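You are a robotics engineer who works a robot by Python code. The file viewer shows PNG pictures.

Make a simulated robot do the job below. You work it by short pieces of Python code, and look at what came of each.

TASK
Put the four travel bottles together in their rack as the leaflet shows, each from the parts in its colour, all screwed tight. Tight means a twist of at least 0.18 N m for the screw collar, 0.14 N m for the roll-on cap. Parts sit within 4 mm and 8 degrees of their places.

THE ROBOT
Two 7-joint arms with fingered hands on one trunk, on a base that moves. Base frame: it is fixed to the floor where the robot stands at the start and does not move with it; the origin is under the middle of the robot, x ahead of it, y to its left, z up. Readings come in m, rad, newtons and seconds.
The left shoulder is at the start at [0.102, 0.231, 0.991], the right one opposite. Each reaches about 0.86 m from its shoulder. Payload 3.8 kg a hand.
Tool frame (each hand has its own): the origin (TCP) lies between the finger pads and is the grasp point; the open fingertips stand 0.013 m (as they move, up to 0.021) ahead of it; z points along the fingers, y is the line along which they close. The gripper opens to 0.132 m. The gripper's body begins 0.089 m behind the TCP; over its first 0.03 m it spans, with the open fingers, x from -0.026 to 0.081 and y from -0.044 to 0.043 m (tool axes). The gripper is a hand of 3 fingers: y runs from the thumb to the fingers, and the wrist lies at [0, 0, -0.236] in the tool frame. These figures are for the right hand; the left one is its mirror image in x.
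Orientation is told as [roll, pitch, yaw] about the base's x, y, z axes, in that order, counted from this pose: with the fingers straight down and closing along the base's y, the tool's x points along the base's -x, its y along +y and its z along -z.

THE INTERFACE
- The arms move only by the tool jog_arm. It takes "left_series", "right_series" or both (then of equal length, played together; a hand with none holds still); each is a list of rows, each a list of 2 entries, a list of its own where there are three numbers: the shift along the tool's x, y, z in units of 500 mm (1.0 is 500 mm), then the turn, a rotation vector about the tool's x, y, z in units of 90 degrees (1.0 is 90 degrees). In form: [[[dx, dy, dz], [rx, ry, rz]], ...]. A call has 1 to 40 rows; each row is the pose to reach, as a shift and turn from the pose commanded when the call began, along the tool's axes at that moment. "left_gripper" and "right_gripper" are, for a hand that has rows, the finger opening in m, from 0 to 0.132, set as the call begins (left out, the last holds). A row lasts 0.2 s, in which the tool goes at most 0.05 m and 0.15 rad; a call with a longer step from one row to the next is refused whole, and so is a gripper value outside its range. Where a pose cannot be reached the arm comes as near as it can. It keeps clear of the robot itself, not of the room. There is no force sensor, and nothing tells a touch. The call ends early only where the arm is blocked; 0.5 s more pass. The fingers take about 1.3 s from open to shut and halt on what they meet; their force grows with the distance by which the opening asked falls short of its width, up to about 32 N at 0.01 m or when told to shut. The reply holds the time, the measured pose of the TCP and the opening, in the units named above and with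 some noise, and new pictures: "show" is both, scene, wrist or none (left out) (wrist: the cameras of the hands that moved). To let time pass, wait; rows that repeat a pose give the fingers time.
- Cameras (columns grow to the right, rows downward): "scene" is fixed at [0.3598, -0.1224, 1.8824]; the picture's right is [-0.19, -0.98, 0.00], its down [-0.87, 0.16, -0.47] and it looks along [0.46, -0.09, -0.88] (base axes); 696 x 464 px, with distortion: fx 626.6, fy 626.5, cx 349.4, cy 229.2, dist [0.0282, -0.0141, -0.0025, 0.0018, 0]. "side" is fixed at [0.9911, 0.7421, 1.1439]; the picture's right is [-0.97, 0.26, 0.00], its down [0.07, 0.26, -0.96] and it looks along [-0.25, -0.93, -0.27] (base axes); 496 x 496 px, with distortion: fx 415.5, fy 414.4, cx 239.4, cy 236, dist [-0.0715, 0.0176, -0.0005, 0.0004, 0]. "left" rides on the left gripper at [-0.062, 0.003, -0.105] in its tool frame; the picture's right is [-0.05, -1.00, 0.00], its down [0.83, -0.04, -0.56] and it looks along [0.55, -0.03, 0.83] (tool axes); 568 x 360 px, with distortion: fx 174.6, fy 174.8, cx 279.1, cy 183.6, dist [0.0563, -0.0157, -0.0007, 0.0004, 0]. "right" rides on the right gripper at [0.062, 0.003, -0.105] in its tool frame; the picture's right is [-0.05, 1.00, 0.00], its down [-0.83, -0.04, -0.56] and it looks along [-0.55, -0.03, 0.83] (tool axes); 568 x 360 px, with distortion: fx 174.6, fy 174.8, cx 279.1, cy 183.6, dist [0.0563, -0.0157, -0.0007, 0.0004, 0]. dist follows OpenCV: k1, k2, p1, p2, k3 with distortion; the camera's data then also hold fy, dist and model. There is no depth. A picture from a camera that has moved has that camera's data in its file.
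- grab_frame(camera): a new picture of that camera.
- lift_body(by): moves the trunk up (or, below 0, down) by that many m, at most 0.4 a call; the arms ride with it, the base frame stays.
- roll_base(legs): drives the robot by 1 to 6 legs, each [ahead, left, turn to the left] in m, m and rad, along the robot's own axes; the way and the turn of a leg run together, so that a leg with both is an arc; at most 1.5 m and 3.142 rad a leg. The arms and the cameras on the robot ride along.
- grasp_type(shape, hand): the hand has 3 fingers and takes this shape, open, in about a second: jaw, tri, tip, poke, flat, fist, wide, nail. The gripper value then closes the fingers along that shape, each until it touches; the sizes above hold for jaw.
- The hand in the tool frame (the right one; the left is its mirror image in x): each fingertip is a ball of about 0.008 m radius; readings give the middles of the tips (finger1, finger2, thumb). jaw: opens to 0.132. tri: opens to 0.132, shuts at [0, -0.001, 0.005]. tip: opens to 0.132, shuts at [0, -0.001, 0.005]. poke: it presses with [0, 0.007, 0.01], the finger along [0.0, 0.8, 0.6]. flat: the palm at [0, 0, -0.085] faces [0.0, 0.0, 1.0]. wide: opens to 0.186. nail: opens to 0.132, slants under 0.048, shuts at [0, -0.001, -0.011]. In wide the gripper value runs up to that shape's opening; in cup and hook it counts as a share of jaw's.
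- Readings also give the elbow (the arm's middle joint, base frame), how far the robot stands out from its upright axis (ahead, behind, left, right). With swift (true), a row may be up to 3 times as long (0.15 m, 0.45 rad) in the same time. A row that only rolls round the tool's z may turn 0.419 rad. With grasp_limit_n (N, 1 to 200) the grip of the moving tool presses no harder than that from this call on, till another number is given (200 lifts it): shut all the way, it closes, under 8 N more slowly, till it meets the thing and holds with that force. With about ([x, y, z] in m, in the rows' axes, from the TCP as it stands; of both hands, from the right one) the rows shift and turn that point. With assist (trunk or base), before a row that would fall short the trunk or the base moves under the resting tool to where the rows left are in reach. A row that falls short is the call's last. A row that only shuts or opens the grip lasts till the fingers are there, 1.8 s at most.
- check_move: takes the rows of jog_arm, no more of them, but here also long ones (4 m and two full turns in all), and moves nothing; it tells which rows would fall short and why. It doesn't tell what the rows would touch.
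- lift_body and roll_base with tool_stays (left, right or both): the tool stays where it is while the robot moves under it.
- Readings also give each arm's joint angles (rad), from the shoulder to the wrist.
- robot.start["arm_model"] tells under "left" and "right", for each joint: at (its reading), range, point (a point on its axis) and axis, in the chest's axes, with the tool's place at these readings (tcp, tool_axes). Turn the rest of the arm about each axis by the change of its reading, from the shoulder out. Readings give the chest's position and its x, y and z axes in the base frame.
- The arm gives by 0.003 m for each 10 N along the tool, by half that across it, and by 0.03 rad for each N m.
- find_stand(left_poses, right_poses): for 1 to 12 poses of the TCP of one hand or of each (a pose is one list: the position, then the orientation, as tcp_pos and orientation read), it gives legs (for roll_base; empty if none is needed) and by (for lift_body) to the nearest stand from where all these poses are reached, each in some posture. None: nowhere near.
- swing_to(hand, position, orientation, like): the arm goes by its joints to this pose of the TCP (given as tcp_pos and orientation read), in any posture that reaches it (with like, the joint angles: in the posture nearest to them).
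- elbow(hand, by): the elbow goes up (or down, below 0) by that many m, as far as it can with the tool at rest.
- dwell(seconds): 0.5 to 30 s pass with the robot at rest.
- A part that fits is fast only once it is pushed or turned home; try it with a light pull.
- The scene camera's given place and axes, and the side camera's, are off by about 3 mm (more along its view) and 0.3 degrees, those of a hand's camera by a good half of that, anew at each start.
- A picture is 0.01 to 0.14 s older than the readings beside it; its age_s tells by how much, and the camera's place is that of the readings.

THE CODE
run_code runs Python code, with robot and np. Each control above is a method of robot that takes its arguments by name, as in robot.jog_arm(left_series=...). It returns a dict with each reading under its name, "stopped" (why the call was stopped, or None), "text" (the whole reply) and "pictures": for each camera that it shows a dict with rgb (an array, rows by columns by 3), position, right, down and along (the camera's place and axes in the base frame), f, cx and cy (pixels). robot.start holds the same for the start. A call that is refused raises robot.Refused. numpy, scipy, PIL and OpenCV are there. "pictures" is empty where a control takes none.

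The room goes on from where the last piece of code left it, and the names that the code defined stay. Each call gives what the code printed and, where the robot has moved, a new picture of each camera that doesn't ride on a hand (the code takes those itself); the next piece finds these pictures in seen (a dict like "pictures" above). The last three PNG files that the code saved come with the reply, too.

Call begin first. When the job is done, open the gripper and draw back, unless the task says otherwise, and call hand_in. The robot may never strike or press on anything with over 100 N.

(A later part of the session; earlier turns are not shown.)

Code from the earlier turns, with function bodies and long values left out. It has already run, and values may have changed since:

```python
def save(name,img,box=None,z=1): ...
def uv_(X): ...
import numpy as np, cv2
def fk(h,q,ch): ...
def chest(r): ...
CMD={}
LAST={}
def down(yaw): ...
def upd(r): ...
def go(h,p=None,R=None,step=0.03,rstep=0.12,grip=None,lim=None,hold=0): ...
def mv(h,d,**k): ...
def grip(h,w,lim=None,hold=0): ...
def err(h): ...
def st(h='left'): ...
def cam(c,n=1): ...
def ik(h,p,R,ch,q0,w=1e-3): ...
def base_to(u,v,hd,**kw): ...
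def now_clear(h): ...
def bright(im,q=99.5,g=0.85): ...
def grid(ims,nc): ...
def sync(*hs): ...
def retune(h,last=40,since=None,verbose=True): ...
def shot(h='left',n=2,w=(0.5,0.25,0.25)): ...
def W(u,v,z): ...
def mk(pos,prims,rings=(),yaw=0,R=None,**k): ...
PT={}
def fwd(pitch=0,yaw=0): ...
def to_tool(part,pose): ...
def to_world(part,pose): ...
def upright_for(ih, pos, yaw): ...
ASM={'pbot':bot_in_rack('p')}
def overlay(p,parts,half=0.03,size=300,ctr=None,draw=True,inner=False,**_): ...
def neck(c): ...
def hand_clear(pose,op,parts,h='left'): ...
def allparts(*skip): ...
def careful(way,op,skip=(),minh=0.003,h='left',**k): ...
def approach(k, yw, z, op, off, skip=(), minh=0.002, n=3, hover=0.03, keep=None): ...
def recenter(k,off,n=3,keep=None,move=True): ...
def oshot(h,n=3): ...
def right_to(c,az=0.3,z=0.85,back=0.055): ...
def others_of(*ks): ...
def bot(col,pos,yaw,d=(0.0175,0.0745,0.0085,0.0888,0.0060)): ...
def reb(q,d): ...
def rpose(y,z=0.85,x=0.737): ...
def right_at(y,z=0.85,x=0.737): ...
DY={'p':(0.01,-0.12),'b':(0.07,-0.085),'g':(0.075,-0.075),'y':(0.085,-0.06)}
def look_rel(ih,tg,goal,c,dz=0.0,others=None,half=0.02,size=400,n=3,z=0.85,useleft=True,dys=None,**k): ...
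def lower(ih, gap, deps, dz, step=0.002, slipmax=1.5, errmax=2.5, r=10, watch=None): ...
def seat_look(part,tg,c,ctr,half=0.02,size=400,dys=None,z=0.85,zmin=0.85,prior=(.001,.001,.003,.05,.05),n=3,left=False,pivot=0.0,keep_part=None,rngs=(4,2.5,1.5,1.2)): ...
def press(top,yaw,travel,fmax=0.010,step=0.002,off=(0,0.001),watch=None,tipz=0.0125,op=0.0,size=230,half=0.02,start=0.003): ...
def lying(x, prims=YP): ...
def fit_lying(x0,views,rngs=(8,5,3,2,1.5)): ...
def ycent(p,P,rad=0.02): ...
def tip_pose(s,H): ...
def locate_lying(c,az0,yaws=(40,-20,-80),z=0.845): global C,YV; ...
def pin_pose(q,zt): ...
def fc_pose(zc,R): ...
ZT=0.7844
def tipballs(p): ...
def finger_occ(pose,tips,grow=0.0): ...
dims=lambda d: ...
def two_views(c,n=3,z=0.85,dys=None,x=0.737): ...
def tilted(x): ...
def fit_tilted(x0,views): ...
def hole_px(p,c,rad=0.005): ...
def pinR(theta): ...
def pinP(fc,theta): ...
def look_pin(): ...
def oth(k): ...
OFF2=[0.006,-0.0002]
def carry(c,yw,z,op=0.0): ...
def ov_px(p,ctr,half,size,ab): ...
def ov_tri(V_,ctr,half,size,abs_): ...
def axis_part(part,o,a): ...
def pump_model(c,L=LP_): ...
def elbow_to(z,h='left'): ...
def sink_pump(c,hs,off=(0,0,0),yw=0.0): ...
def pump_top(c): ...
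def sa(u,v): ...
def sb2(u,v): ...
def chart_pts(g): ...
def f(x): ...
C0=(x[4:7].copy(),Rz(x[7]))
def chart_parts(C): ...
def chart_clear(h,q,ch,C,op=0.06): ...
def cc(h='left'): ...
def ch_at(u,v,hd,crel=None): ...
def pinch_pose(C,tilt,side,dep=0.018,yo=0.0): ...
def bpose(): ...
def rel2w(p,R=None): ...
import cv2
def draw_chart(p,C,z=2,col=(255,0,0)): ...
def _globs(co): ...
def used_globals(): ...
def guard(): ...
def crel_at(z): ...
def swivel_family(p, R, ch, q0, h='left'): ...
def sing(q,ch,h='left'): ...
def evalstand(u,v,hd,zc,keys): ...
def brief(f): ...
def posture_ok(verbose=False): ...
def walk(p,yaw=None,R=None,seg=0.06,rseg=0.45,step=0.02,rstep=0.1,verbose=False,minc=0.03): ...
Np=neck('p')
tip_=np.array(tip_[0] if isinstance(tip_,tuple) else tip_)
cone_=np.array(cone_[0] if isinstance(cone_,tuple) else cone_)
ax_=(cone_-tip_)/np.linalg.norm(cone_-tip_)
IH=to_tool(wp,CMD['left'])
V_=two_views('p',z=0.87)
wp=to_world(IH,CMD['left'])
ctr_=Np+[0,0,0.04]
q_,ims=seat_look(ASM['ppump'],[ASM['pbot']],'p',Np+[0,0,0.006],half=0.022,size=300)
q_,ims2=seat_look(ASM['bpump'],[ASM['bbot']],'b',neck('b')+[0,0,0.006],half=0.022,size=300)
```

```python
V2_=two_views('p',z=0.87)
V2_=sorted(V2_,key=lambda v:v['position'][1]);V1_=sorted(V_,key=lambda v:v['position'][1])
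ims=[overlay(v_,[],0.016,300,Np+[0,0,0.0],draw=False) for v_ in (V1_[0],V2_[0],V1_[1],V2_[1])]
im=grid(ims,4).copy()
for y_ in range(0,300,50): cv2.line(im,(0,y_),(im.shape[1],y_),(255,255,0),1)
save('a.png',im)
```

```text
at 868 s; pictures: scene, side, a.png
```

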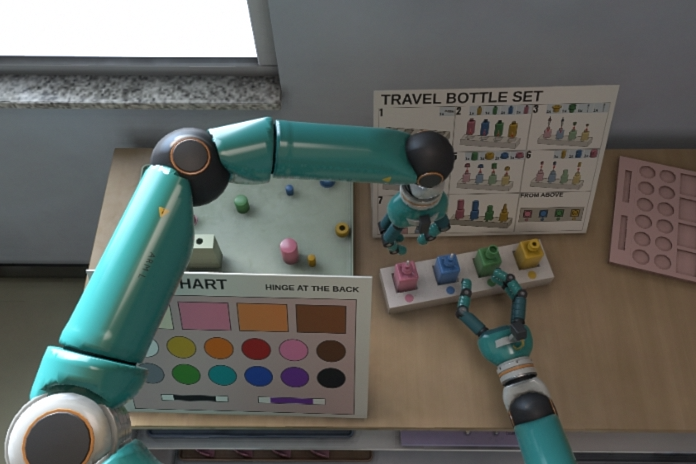

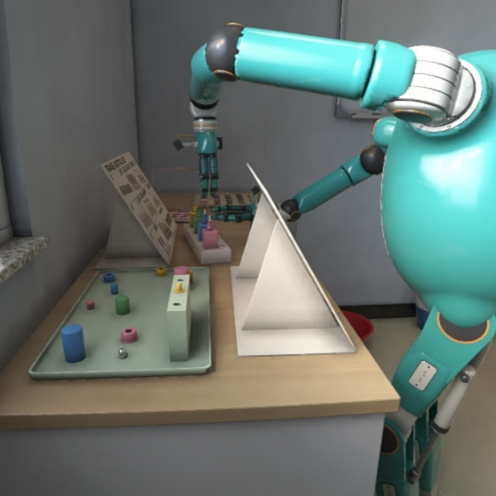

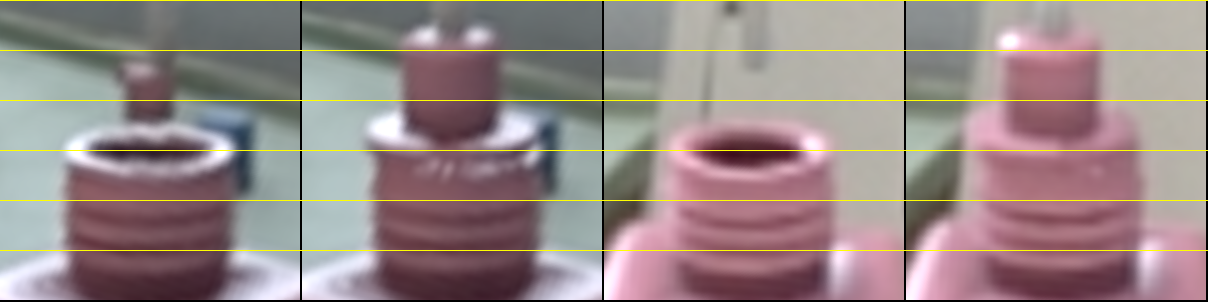

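```python
guard()
for c_ in 'pb':
    ASM[c_+'pump']=mk(neck(c_),[('cyl',0.0088,0,0.0025),('cyl',0.005,0.0025,0.0122),('cyl',0.0018,0.0122,0.0243)],nl=8,col=c_+c_+'*')
PT.pop('ppump',None);print(PT.keys(),PT['ypip']['prims'],PT['ypip']['pos'])
go('right',np.array([0.64,-0.44,0.89]),fwd(0,0),step=0.03)
walk(np.r_[CMD['left'][0][:2],1.0],0.0)
walk(W(0.885,-0.05,1.0),0.6)
walk(W(0.885,0.15,0.99),np.radians(75))
Pp=PT['ypip']['pos']
walk(np.r_[Pp[:2],0.95],np.radians(80))
IH,p2_,q2_=approach('ypip',np.radians(80),0.8879,0.022,OFF2)
posture_ok(True)
pd=cam('side',3)
ims=[overlay(p2_,[q2_],0.02,400,q2_['pos']+[0,0,0.008],draw=d_) for d_ in(0,1)]+[overlay(pd,[],0.03,400,q2_['pos']+[0,0,0.008],draw=0)]
save('a.png',grid(ims,3))
```

```text
dict_keys(['bcap', 'pcap', 'gcap', 'bhead', 'phead', 'ybulb', 'ycol', 'bcol', 'pcol', 'ball', 'blk', 'ypip']) [('cyl', 0.009, 0, 0.0015), ('cyl', 0.004, 0.0015, 0.0127)] [0.9208 0.1025 0.872 ]
  q [ 1.8   0.92 -1.62  1.31 -1.26  1.41  0.11] elb z 1.275 (0.058, 'fing')
  q [ 1.79  1.21 -1.7   1.5  -1.26  1.36  0.59] elb z 1.287 (0.08, 'fing')
  q [ 1.73  1.78 -1.74  1.9  -1.33  1.32  1.11] elb z 1.29 (0.064, 'fing')
  q [ 1.73  2.05 -1.95  1.94 -1.39  1.21  0.93] elb z 1.284 (0.075, 'fing')
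clear (0.0316, 'blk')
hover [0.46 1.16] ([71], 0.06)
clear (0.004, 'blk')
in tool [ 6.42 -0.17 15.59] ([69], 0.04) err [-1.2  0.2 -0.4]
  q [ 1.61  1.97 -2.04  1.91 -1.42  0.99  0.93] elb z 1.284 (0.09, 'hand')
at 883 s; pictures: scene, side, a.png
```

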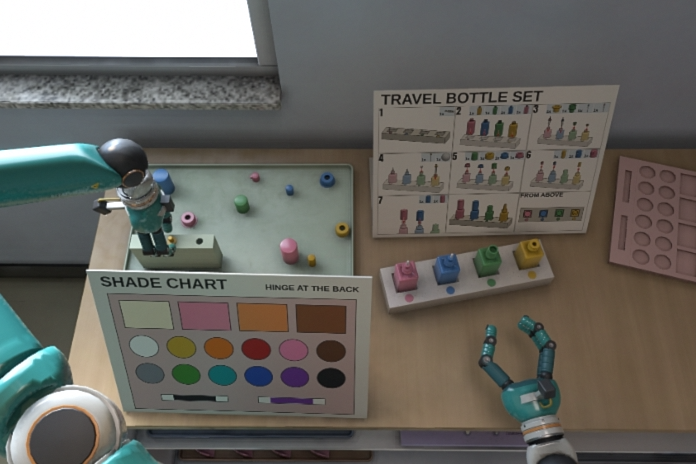

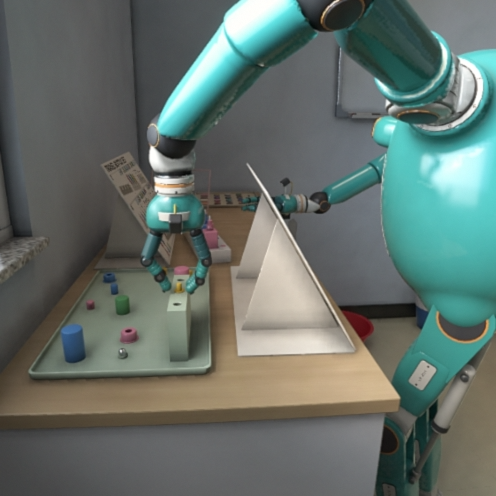

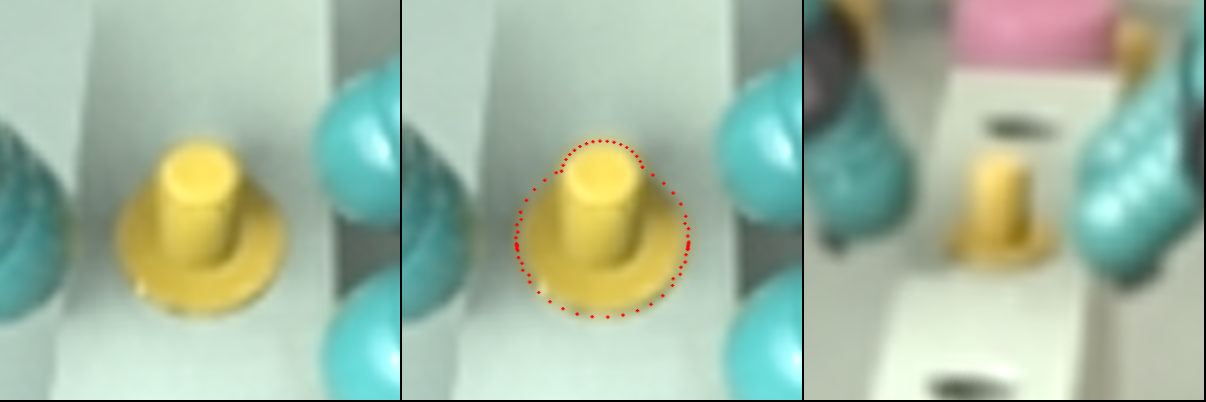

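```python
grip('left',0.010,hold=2)
IH,p2_,q2_=recenter('ypip',OFF2)
ims=[overlay(p2_,[q2_],0.025,300,q2_['pos']+[0,0,0.012])]
grip('left',0.0,lim=3,hold=4);print(LAST['r']['left_fingertips'],LAST['r']['left_opening'])
p3_=shot();ims.append(overlay(p3_,[to_world(IH,p3_['pose'])],0.025,300,q2_['pos']+[0,0,0.012]))
mv('left',[0,0,0.02],step=0.004);st('left');print(LAST['r']['left_fingertips'])
p3_=shot();w3_=to_world(IH,p3_['pose']);ims.append(overlay(p3_,[w3_],0.025,300,w3_['pos']+[0,0,0.012]))
pd=cam('side',3);ims.append(overlay(pd,[],0.035,300,w3_['pos'],draw=0))
save('a.png',grid(ims,4))
```

```text
in tool [ 6.46 -0.09 15.62] ([32], 0.06) err [-1.1  0.6 -0.3]
[[-0.0119, 0.0047, 0.004], [0.0123, 0.0094, 0.0058], [0.0005, -0.0086, 0.0038]] 0.0002
left cmd [0.9216 0.1082 0.9079] ori [0.    0.    1.396] err mm [ 1.3  0.8 -1.3] mrad [-3. -1.  1.] open 0.0002 q [1.63, 2.005, -1.991, 1.918, -1.407, 1.061, 0.925] elb [0.7759, 0.3323, 1.2836]
[[-0.0119, 0.0047, 0.004], [0.0123, 0.0094, 0.0058], [0.0005, -0.0086, 0.0038]]
at 887 s; pictures: scene, side, a.png
```

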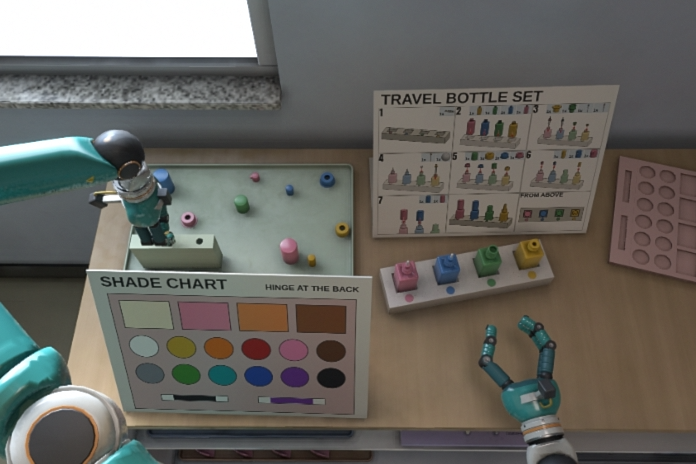

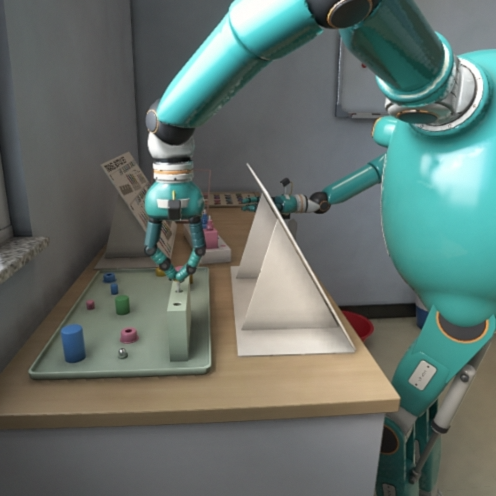

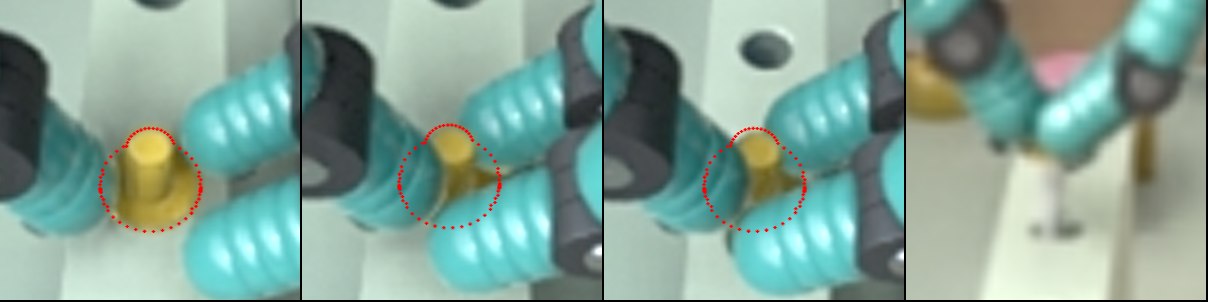

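```python
ims=[];ims2=[]
for k_ in range(4):
    mv('left',[0,0,0.023],step=0.005);posture_ok(True)
    p3_=shot();w3_=to_world(IH,p3_['pose']);ims.append(overlay(p3_,[w3_],0.025,300,w3_['pos']+[0,0,0.012]))
    pd=cam('side',3);ims2.append(overlay(pd,[],0.07,300,np.r_[Pp[:2],0.93],draw=0))
print(LAST['r']['left_fingertips'])
save('a.png',grid(ims+ims2,4))
```

```text
q [ 1.65  2.04 -1.94  1.93 -1.39  1.14  0.92] elb z 1.285 (0.085, 'fing')
  q [ 1.67  2.07 -1.88  1.94 -1.38  1.22  0.91] elb z 1.285 (0.073, 'fing')
  q [ 1.69  2.09 -1.83  1.94 -1.36  1.29  0.91] elb z 1.284 (0.065, 'fing')
  q [ 1.71  2.11 -1.77  1.93 -1.34  1.37  0.9 ] elb z 1.286 (0.063, 'fing')
[[-0.0119, 0.0047, 0.004], [0.0123, 0.0094, 0.0058], [0.0005, -0.0086, 0.0038]]
at 893 s; pictures: scene, side, a.png
```

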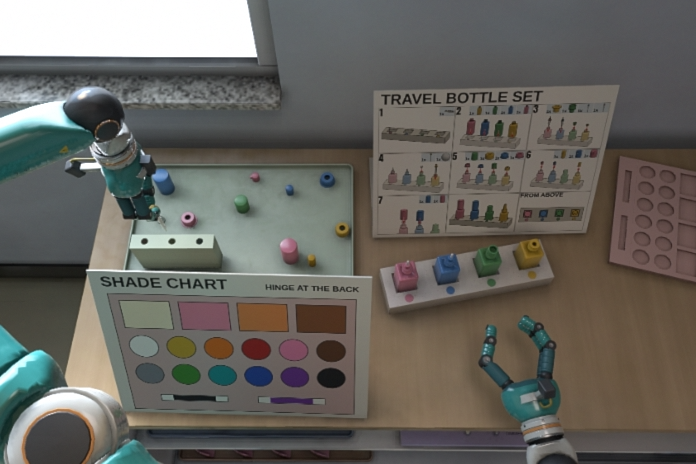

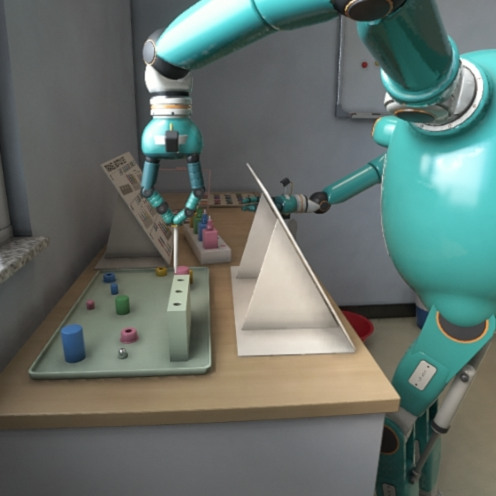

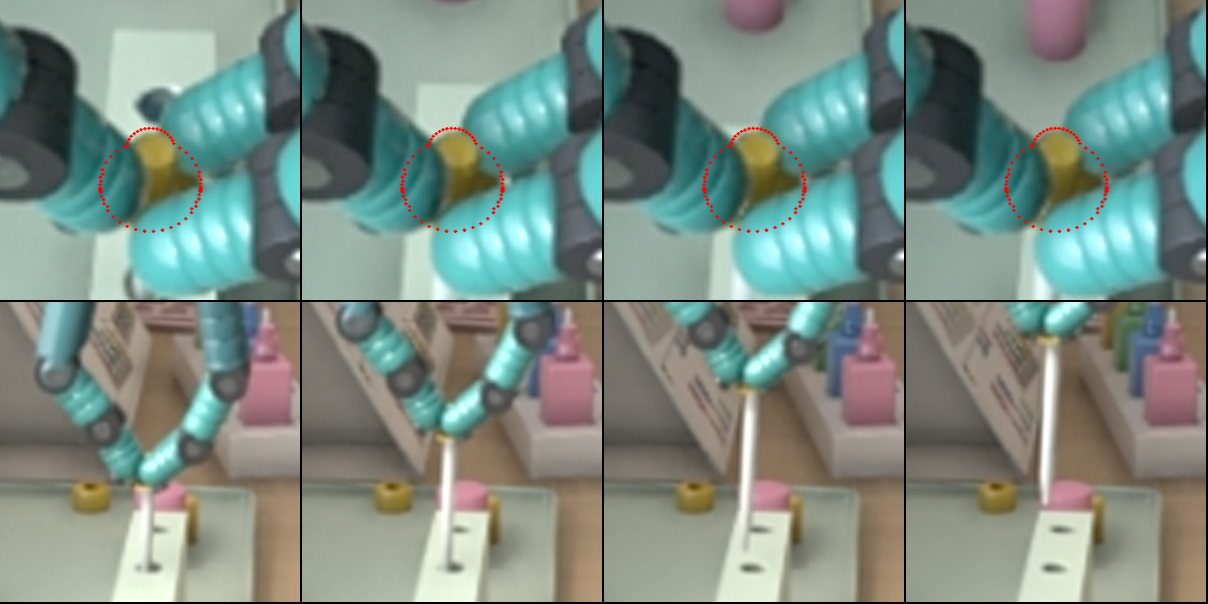

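```python
guard()
walk(W(0.885,0.15,1.02),np.radians(65))
go('right',np.array([0.64,-0.36,0.92]),fwd(0,0),step=0.03);print(now_clear('right'))
base_to(0.305,-0.077,-0.969);print(LAST['r']['stopped'],cc(),now_clear('left'),now_clear('right'))
sync();st('left');st('right');print(uv_(CMD['left'][0]),uv_(CMD['right'][0]),LAST['r']['chest position'])
p3_=shot();w3_=to_world(IH,p3_['pose']);save('a.png',overlay(p3_,[w3_],0.025,300,w3_['pos']+[0,0,0.012]))
```

```text
q [ 1.74  1.79 -1.66  1.88 -1.3   1.41  0.93] elb z 1.296 (0.068, 'fing')
(0.089, 'chart', 'fing')
base uv [ 0.3048 -0.072 ] -0.964
None (0.07, 'fing') (0.067, 'chart', 'fing') (0.251, 'leaf', 'tip')
left cmd [ 0.868  -0.1783  1.0215] ori [-0.     0.004  1.141] err mm [0. 0. 0.] mrad [0. 0. 0.] open 0.0002 q [1.74, 1.799, -1.658, 1.885, -1.304, 1.417, 0.932] elb [0.78, 0.1047, 1.2945]
right cmd [ 0.6093 -0.5209  0.9208] ori [ 2.332  1.567 -0.808] err mm [0. 0. 0.] mrad [0. 0. 0.] open 0.0412 q [0.679, 0.63, -0.955, 1.693, 1.253, 0.079, 1.126] elb [0.0771, -0.5119, 0.9606]
[ 0.886  -0.0139  1.0215] [ 0.6955 -0.3986  0.9208] [0.2742, -0.1125, 1.1838]
at 899 s; pictures: scene, side, a.png
```

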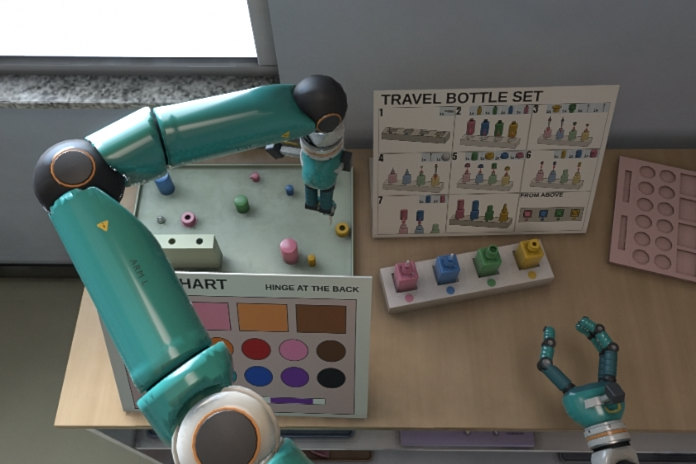

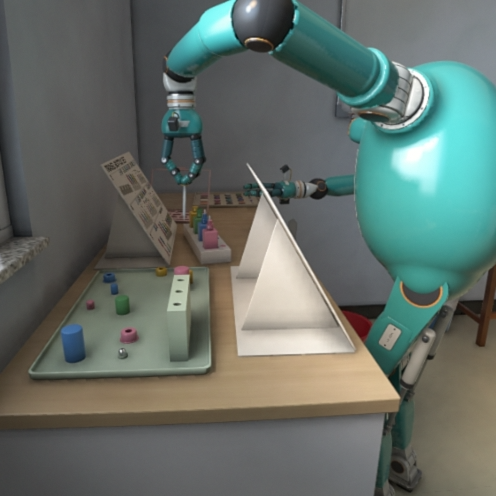

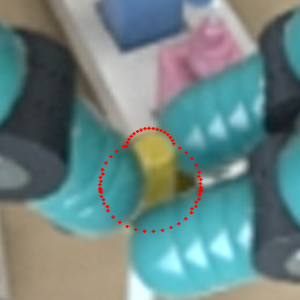

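```python
upd(robot.lift_body(by=-0.056,tool_stays='both'));print(LAST['r']['stopped'],LAST['r']['chest position'],err('left'),err('right'));sync();posture_ok(True)
LAST['yaw']=1.14
def pip_model(L=0.079,r=0.0029): return mk([0,0,0],[('cyl',0.0088,0,0.002),('cyl',0.004,0.002,0.0127),('cyl',r,-L+0.01,0)],nl=14,col='yy*')
IH={**pip_model(),'pos':IH['pos'],'R':IH['R']}
walk(W(0.87,-0.10,1.02),0.6,step=0.015)
Ny=neck('y')
walk(np.r_[(Ny-down(0.0)@IH['pos'])[:2],1.02],0.0,step=0.015)
walk(np.r_[(Ny-down(0.0)@IH['pos'])[:2],0.99],0.0,step=0.01)
retune('left');st('left')
go('right',np.array([0.67,-0.47,0.89]),fwd(0,0),step=0.02);go('right',np.array([0.69,-0.45,0.885]),fwd(0,0),step=0.02)
V_=two_views('y',z=0.875);V_=two_views('y',z=0.875);retune('right');V_=two_views('y',z=0.875)
wp=to_world(IH,CMD['left']);ctr_=Ny+[0,0,0.045]
ims=[overlay(v_,[ASM['ybot'],wp],0.06,600,ctr_) for v_ in V_]
save('a.png',grid(ims,2));print([v_['position'] for v_ in V_])
```

```text
None [0.2966, -0.147, 1.1313] (array([ 0.7, -1.7,  0.5]), array([-0.4167, -0.909 ,  0.004 ])) (array([ 2.3, -1.3,  1. ]), array([ 0.3875, -0.352 ,  3.001 ]))
  q [ 1.96  2.   -1.47  1.98 -1.25  1.61  0.95] elb z 1.236 (0.071, 'fing')
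  q [ 1.95  1.76 -1.42  1.96 -1.26  1.6   0.62] elb z 1.238 (0.065, 'fing')
  q [ 2.05  0.86 -1.42  1.03 -1.35  1.67  0.01] elb z 1.218 (0.101, 'upper')
  q [ 2.    0.87 -1.43  1.08 -1.37  1.62  0.04] elb z 1.205 (0.091, 'upper')
retune left 8 [-1.43  1.83 -2.62] [ 3.9 -2.3 -1.6]
left cmd [ 0.7929 -0.5352  0.9874] ori [ 0.004 -0.002 -0.002] err mm [-0.8  0.4 -2.2] mrad [ 1. -2. -0.] open 0.0002 q [2.0, 0.871, -1.426, 1.079, -1.367, 1.618, 0.037] elb [0.7731, -0.2399, 1.205]
retune right 5 [-1.88  0.3  -0.1 ] [-0.1 -1.   1.3]
[array([ 0.6288, -0.4595,  0.9378]), array([ 0.6292, -0.604 ,  0.9379])]
at 920 s; pictures: scene, side, a.png
```

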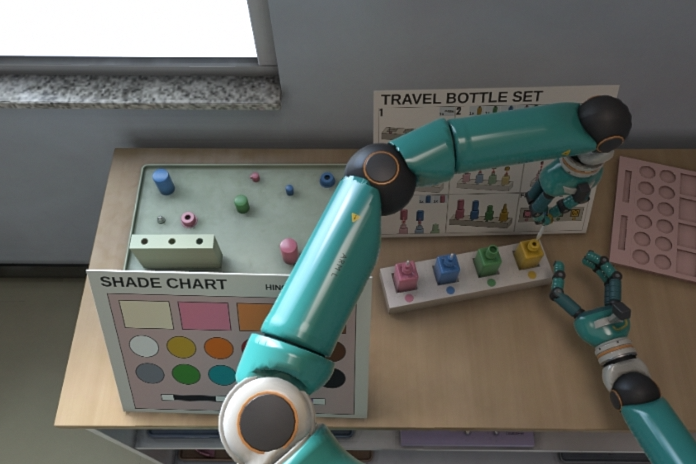

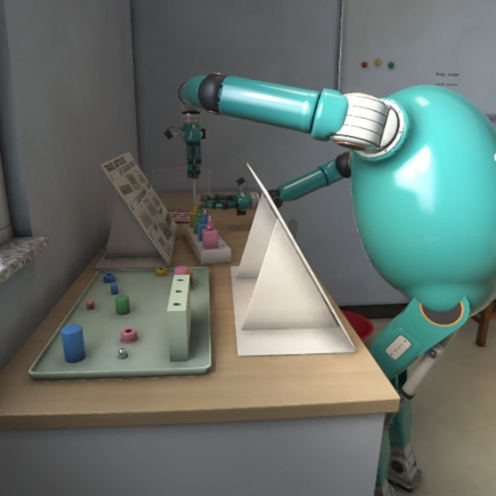

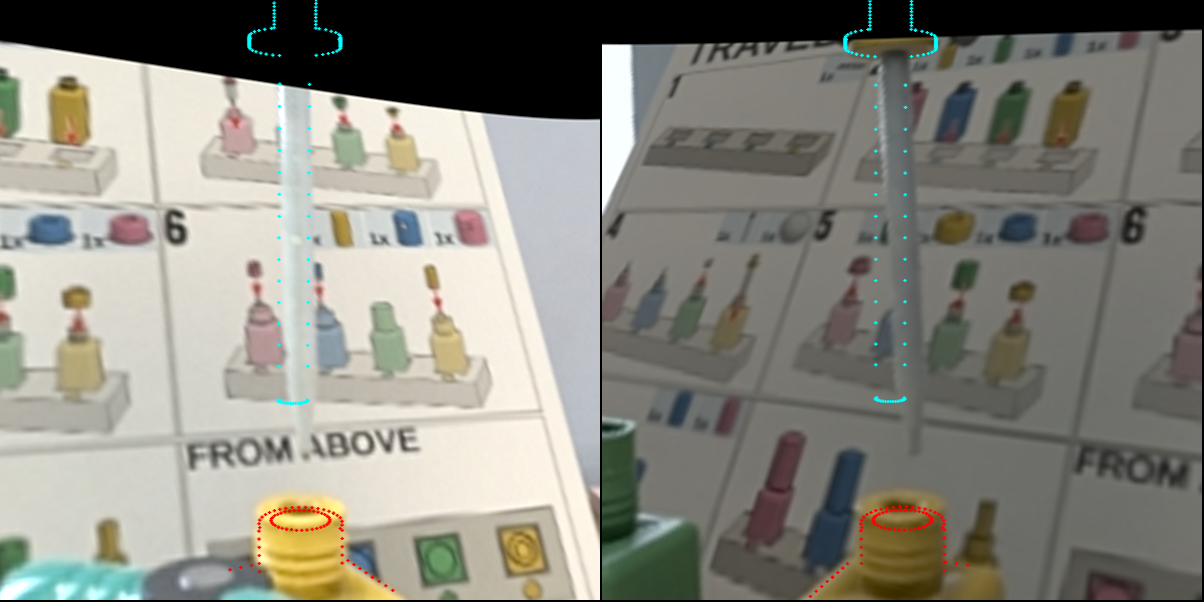

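```python
tip_=ov_tri(V_,ctr_,0.06,600,[(303,455),(312,453)]);up_=ov_tri(V_,ctr_,0.06,600,[(296,100),(294,100)]);hole_=ov_tri(V_,ctr_,0.06,600,[(301,508),(300,505)])
print(tip_,up_,hole_,Ny)
tip_,up_,hole_=tip_[0],up_[0],hole_[0]
ax_=(up_-tip_)/np.linalg.norm(up_-tip_);print(ax_)
LPIP=0.0795
wp=axis_part(pip_model(LPIP),tip_+ax_*LPIP,ax_);IH=to_tool(wp,CMD['left']);print(IH['pos'],IH['R'][:,2])
HY=np.r_[hole_[:2],Ny[2]+0.0018]
go('left',*upright_for(IH,HY+[0,0,LPIP+0.004],0.0),step=0.003,rstep=0.02);st('left')
V_=two_views('y',z=0.865);wp=to_world(IH,CMD['left'])
ctr_=Ny+[0,0,0.015]
ims=[overlay(v_,[ASM['ybot'],wp],0.025,500,ctr_,draw=0) for v_ in V_]+[overlay(v_,[wp],0.055,500,Ny+[0,0,0.045],draw=1) for v_ in V_]
save('a.png',grid(ims,2));print([v_['position'] for v_ in V_])
```

```text
(array([ 0.7905, -0.539 ,  0.8907]), array([0.0004, 0.0004])) (array([ 0.7879, -0.5362,  0.9619]), array([0., 0.])) (array([ 0.7881, -0.5373,  0.8804]), array([0.0003, 0.0003])) [ 0.7884 -0.5373  0.8776]
[-0.0369  0.0391  0.9986]
[ 0.0054 -0.0007  0.0173] [ 0.0347  0.0429 -0.9985]
left cmd [ 0.7941 -0.5374  0.98  ] ori [0.043 0.035 0.001] err mm [ 0.3  0.4 -0.2] mrad [ 0.  4. -4.] open 0.0002 q [1.986, 0.82, -1.426, 0.969, -1.34, 1.655, -0.026] elb [0.7673, -0.2513, 1.1962]
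[array([ 0.6292, -0.6043,  0.9275]), array([ 0.6284, -0.459 ,  0.9274])]
at 923 s; pictures: scene, side, a.png
```

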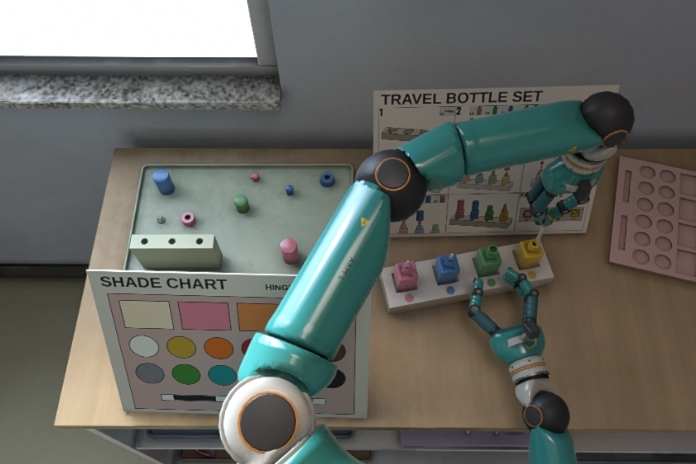

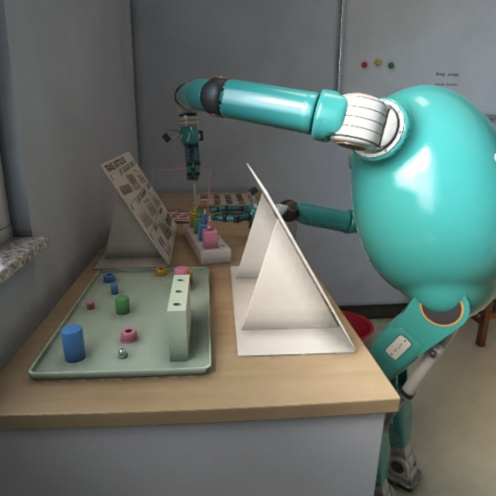

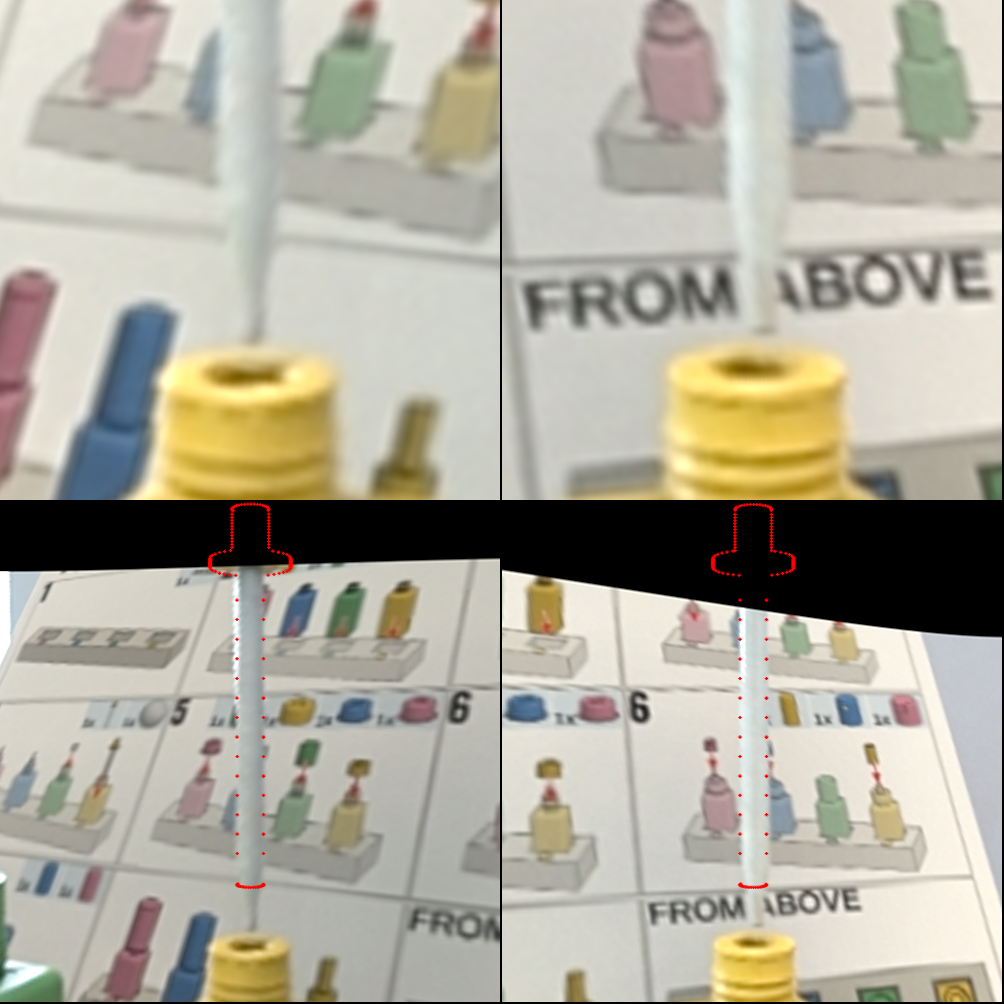

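```python
def sink(ih,base,hs,yw=0.0,step=0.003,half=0.03,dz=0.018,lhalf=0.02):
    a_=[];b_=[]
    for h in hs:
        go('left',*upright_for(ih,np.array(base)+[0,0,h],yw),step=step);e=err('left')[0];print(round(h,4),e.round(1),LAST['r']['left_fingertips'])
        a_.append(overlay(shot('right',1),[],half,230,np.array(base)+[0,0,dz],draw=False))
        p_=shot('left',1);w_=to_world(ih,p_['pose']);b_.append(overlay(p_,[],lhalf,230,w_['pos']+[0,0,0.01],draw=False))
        if e[2]>2.5: print('halt');break
    return a_,b_
HY2=HY+np.array([0.0001,0.0002,0])
a_,b_=sink(IH,HY2,[0.076,0.070,0.064,0.055,0.04],step=0.002)
save('a.png',grid(a_+b_,len(a_)))
```

```text
0.076 [ 0.1 -0.2 -1.7] [[-0.0119, 0.0047, 0.004], [0.0123, 0.0094, 0.0058], [0.0005, -0.0086, 0.0038]]
0.07 [ 1.  -0.5  0.7] [[-0.0119, 0.0047, 0.004], [0.0123, 0.0094, 0.0058], [0.0005, -0.0086, 0.0038]]
0.064 [ 0.1 -0.5  0.2] [[-0.0119, 0.0047, 0.004], [0.0123, 0.0094, 0.0058], [0.0005, -0.0086, 0.0038]]
0.055 [-0.4  0.5 -1. ] [[-0.0119, 0.0047, 0.004], [0.0123, 0.0094, 0.0058], [0.0005, -0.0086, 0.0038]]
0.04 [-0.1  0.2 -2.1] [[-0.0119, 0.0047, 0.004], [0.0123, 0.0094, 0.0058], [0.0005, -0.0086, 0.0038]]
at 929 s; pictures: scene, side, a.png
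```

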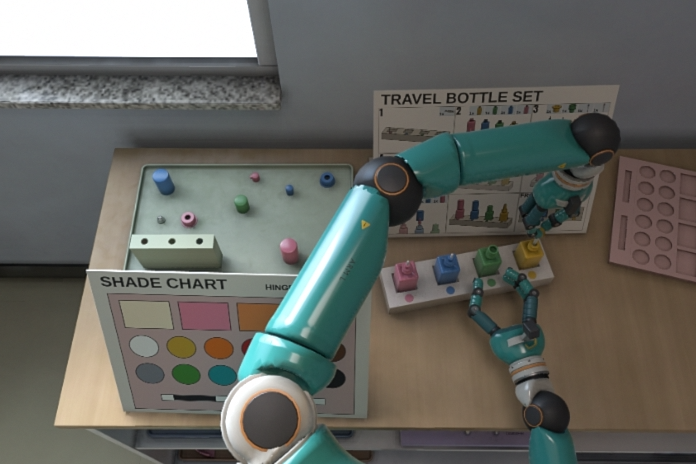

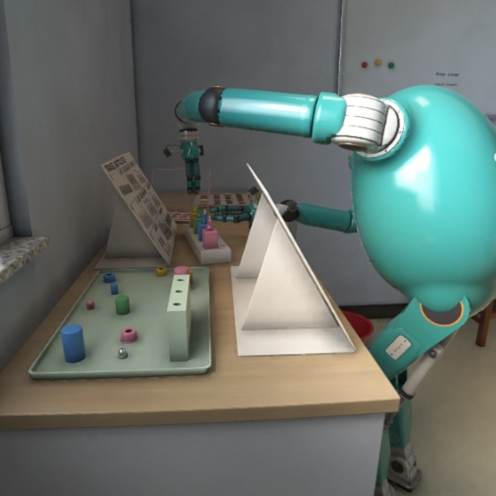

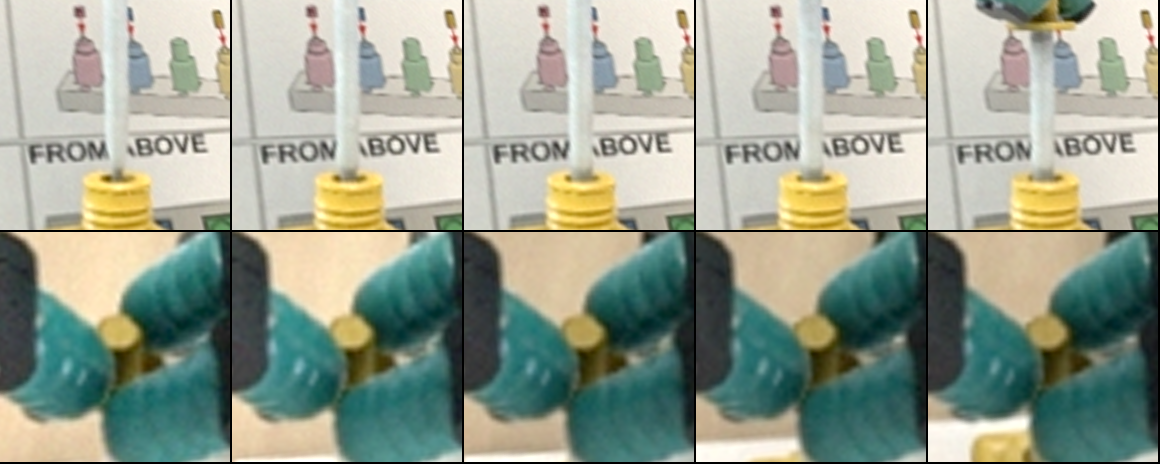

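```python
HY2=HY2+np.array([0,-0.0004,0])
a_,b_=sink(IH,HY2,[0.025,0.012,0.005,0.002,0.0005],step=0.002,half=0.02,dz=0.008)
save('a.png',grid(a_+b_,len(a_)))
```

```text
0.025 [ 0.4  0.5 -1.7] [[-0.0119, 0.0047, 0.004], [0.0123, 0.0094, 0.0058], [0.0005, -0.0086, 0.0038]]
0.012 [0.1 0.3 0.1] [[-0.0119, 0.0047, 0.004], [0.0123, 0.0094, 0.0058], [0.0005, -0.0086, 0.0038]]
0.005 [-0.7 -0.1 -1.6] [[-0.0119, 0.0047, 0.004], [0.0123, 0.0094, 0.0058], [0.0005, -0.0086, 0.0038]]
0.002 [ 0.7  0.8 -1.4] [[-0.0119, 0.0047, 0.004], [0.0123, 0.0094, 0.0058], [0.0005, -0.0086, 0.0038]]
0.0005 [-0.2  0.4 -0.4] [[-0.0119, 0.0047, 0.004], [0.0123, 0.0094, 0.0058], [0.0005, -0.0086, 0.0038]]
at 935 s; pictures: scene, side, a.png
```

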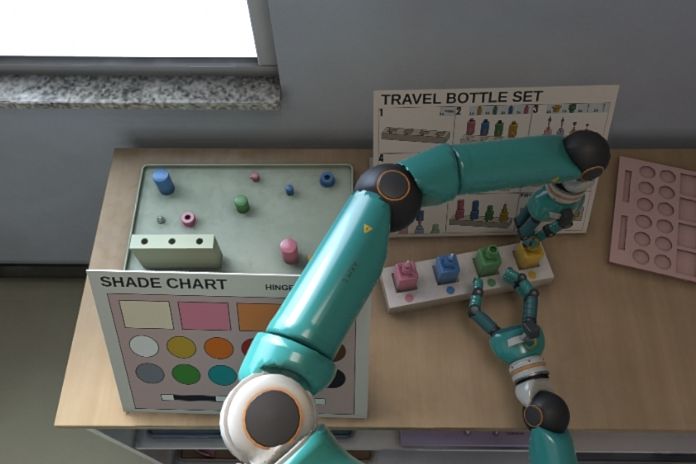

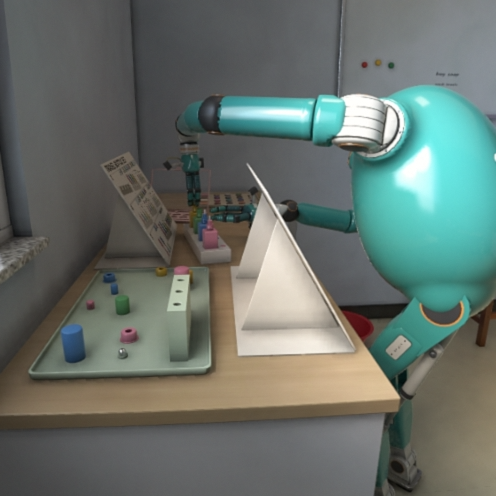

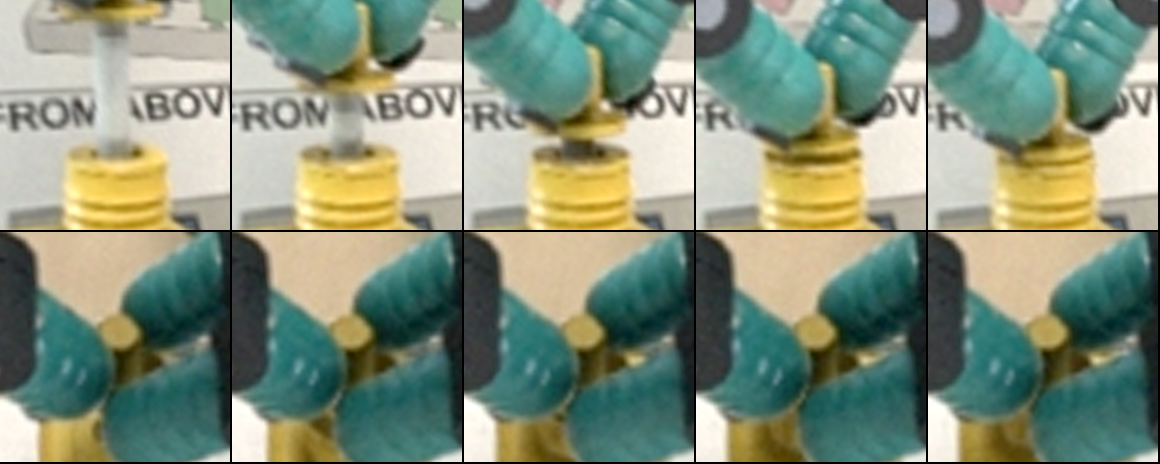

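```python
a_,b_=sink(IH,HY2,[-0.0006],step=0.001,half=0.02,dz=0.008)
grip('left',0.022,hold=2)
mv('left',[0,0,0.03],step=0.008)
go('left',np.r_[CMD['left'][0][:2],0.97],down(0.0),step=0.015);LAST['yaw']=0.0;posture_ok(True)
ASM['ypip']=mk(Ny+[0,0,0.0018],[('cyl',0.0088,0,0.002),('cyl',0.004,0.002,0.0135)],nl=8,col='yy');PT.pop('ypip',None)
q_,ims=seat_look(ASM['ypip'],[ASM['ybot']],'y',Ny+[0,0,0.003],half=0.02,size=300)
save('a.png',grid(ims,4))
save('b.png',bright(LAST['V'][0]['rgb']),None,2)
```

```text
-0.0006 [-0.6  0.3 -0.2] [[-0.0119, 0.0047, 0.004], [0.0123, 0.0094, 0.0058], [0.0005, -0.0086, 0.0038]]
  q [ 1.96  0.86 -1.42  1.08 -1.38  1.59  0.03] elb z 1.192 (0.086, 'upper')
part at [-0.03 -0.14  3.03] axis [ 47.33 -12.13] views [-0.54  0.58  0.48 -0.43 -0.04  0.37] ([88, 26, 84, 26], 0.23)
at 942 s; pictures: scene, side, a.png, b.png
```

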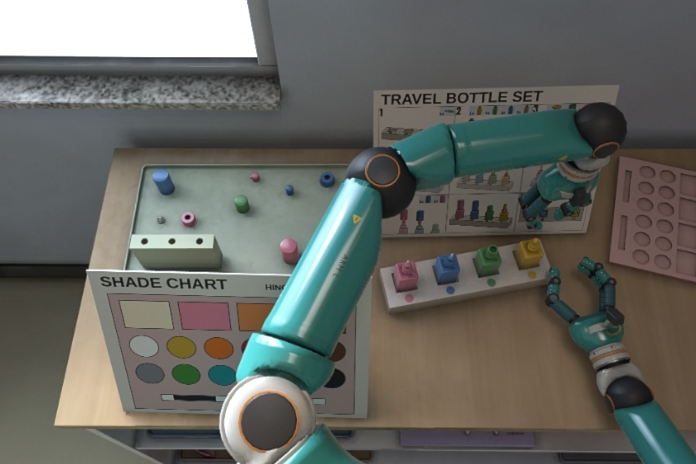

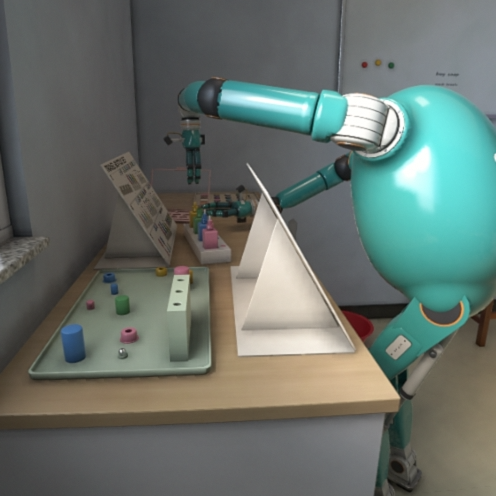

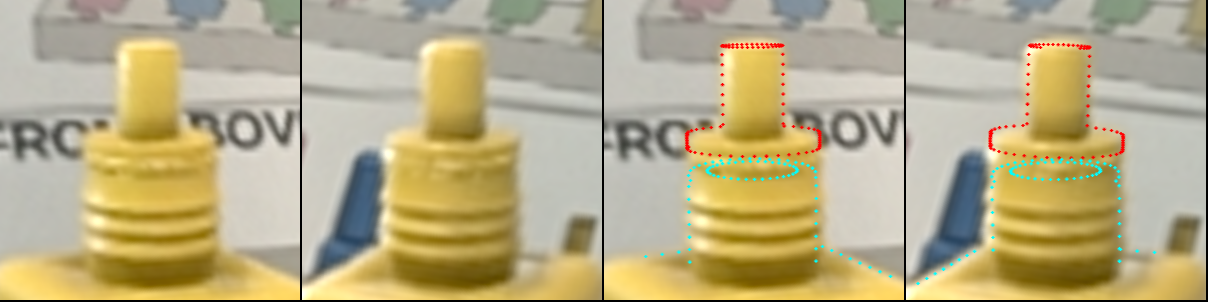

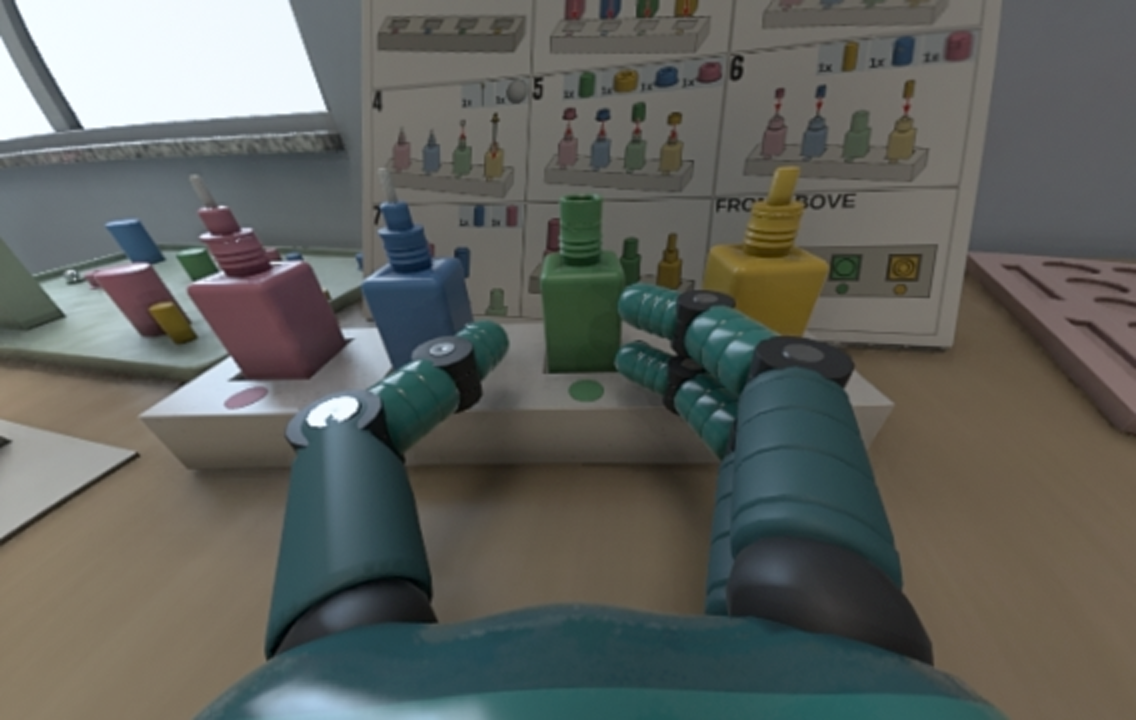

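```python
guard()
ASM['ypip']=mk(Ny+[0,0,0.0025],[('cyl',0.0088,0,0.002),('cyl',0.004,0.002,0.0143)],nl=8,col='yy')
print(PT['ball']['pos'],PT['ball']['prims'],PT['ball'].keys(),uv_(PT['ball']['pos']))
print(ASM['gins']['pos'],ASM['gins']['prims'],neck('g'))
def dirs(k,z,op,off,extra=()):
    out=[]
    for d_ in range(-180,181,15):
        R_=down(np.radians(d_));p_=np.r_[(PT[k]['pos']-R_@np.r_[off,0])[:2],z]
        c_=hand_clear((p_,R_),op,allparts(k,*extra));out.append((d_,round(c_[0]*1000,1),c_[1]))
    return out
print(dirs('ball',ZT+0.0155,0.022,OFF2))
def sim_path(pts):
    q=np.array(LAST['r']['left_joint angles']);ch=chest(LAST['r']);pa=CMD['left'][0];ya=LAST['yaw']
    for p_,y_ in pts:
        for t in np.linspace(0,1,7)[1:]:
            q,e=ik('left',pa+t*(p_-pa),down(ya+t*(y_-ya)),ch,q)
        pa,ya=p_,y_;print(np.round(uv_(p_),3),np.round(q,2),round(e,4),round(fk('left',q,ch)[2][3][2],3),chart_clear('left',q,ch,C0,0.03))
Pb=PT['ball']['pos']
sim_path([(W(0.885,-0.05,0.98),0.5),(W(0.97,0.08,0.93),0.8),(W(0.975,0.2,0.92),0.8),(np.r_[Pb[:2],0.91],0.8),(np.r_[Pb[:2],0.80],0.8)])
```

```text
[1.0182 0.1383 0.784 ] [('sph', np.float64(0.006664965049192909), np.float64(0.003427528777496045), 0)] dict_keys(['pos', 'R', 'prims', 'rings']) [0.9748 0.3251 0.784 ]
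[ 0.7888 -0.4581  0.8696] [('cyl', 0.00875, 0.009, 0.0195), ('cyl', 0.0057, 0.0007, 0.009), ('cyl', 0.005, 0, 0.0007)] [ 0.7881 -0.4583  0.8777]
[(-180, 0.4, 'pcol'), (-165, -2.5, 'pcol'), (-150, -0.8, 'pcol'), (-135, 5.5, 'pcol'), (-120, 4.5, 'bcap'), (-105, 2.1, 'bcap'), (-90, 1.6, 'bcap'), (-75, -0.3, 'bcap'), (-60, 5.7, 'bcap'), (-45, 10.3, 'rimL'), (-30, 8.1, 'pcol'), (-15, 8.2, 'rimL'), (0, 6.9, 'rimL'), (15, 6.0, 'rimL'), (30, 6.4, 'rimL'), (45, 8.6, 'rimL'), (60, 3.4, 'bcap'), (75, 0.9, 'bcap'), (90, 5.7, 'bcap'), (105, 13.7, 'blk'), (120, 13.6, 'pcol'), (135, 5.7, 'pcol'), (150, 0.5, 'pcol'), (165, -0.1, 'pcol'), (180, 0.4, 'pcol')]
[ 0.885 -0.05   0.98 ] [ 1.84  1.9  -1.44  1.99 -1.29  1.49  0.39] 0.0 1.231 (0.084, 'fing')
[0.97 0.08 0.93] [ 1.7   2.04 -1.61  1.7  -1.27  1.32  0.18] 0.0 1.231 (0.121, 'upper')
[0.975 0.2   0.92 ] [ 1.66  2.19 -1.74  1.56 -1.19  1.26 -0.16] 0.0 1.238 (0.124, 'fore')
[0.975 0.325 0.91 ] [ 1.68  2.24 -1.96  1.26 -1.05  1.22 -0.57] 0.0 1.234 (0.115, 'fore')
[0.975 0.325 0.8  ] [ 1.69  2.02 -2.4   1.2  -0.7   0.87 -0.74] 0.0 1.212 (0.081, 'fore')
at 942 s; pictures: none, as the robot has not moved
```

```python
go('right',np.array([0.70,-0.50,0.87]),fwd(0,0),step=0.03)
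walk(W(0.87,-0.10,0.985),0.4)
walk(W(0.89,-0.02,0.975),0.6)
walk(W(0.97,0.08,0.94),0.8)
grip('left',0.05)
walk(W(0.975,0.2,0.93),0.8)
walk(np.r_[Pb[:2],0.91],0.8)
retune('left')
BV=[]
walk(np.r_[(Pb-down(0.8)@np.r_[OFF2,0])[:2],0.87],0.8)
grip('left',0.022,hold=1)
print(careful([(np.r_[(Pb-down(0.8)@np.r_[OFF2,0])[:2],0.825],down(0.8))],0.022,('ball',),0.003,step=0.01))
BV.append(shot('left',4));posture_ok(True)
pd=cam('side',4)
ims=[overlay(BV[0],[PT['ball']],0.015,400,Pb+[0,0,0.006],draw=d_) for d_ in(0,1)]+[overlay(pd,[],0.02,400,Pb+[0,0,0.006],draw=0)]
save('a.png',grid(ims,3))
```

```text
q [ 1.87  1.77 -1.4   1.98 -1.29  1.52  0.42] elb z 1.225 (0.073, 'fing')
  q [ 1.78  1.99 -1.42  2.   -1.28  1.48  0.4 ] elb z 1.229 (0.087, 'fing')
  q [ 1.63  2.05 -1.51  1.69 -1.25  1.35  0.17] elb z 1.233 (0.121, 'upper')
  q [ 1.65  2.2  -1.71  1.55 -1.18  1.28 -0.17] elb z 1.24 (0.128, 'fore')
  q [ 1.72  2.24 -1.98  1.26 -1.06  1.24 -0.57] elb z 1.231 (0.112, 'fore')
retune left 40 [ 0.34  0.02 -1.71] [-1.9  1.8 -0.7]
  q [ 1.72  2.18 -2.12  1.23 -0.98  1.1  -0.61] elb z 1.223 (0.1, 'fore')
(0.0213, 'blk')
  q [ 1.71  2.09 -2.31  1.2  -0.82  0.96 -0.69] elb z 1.215 (0.087, 'fore')
at 965 s; pictures: scene, side, a.png
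```

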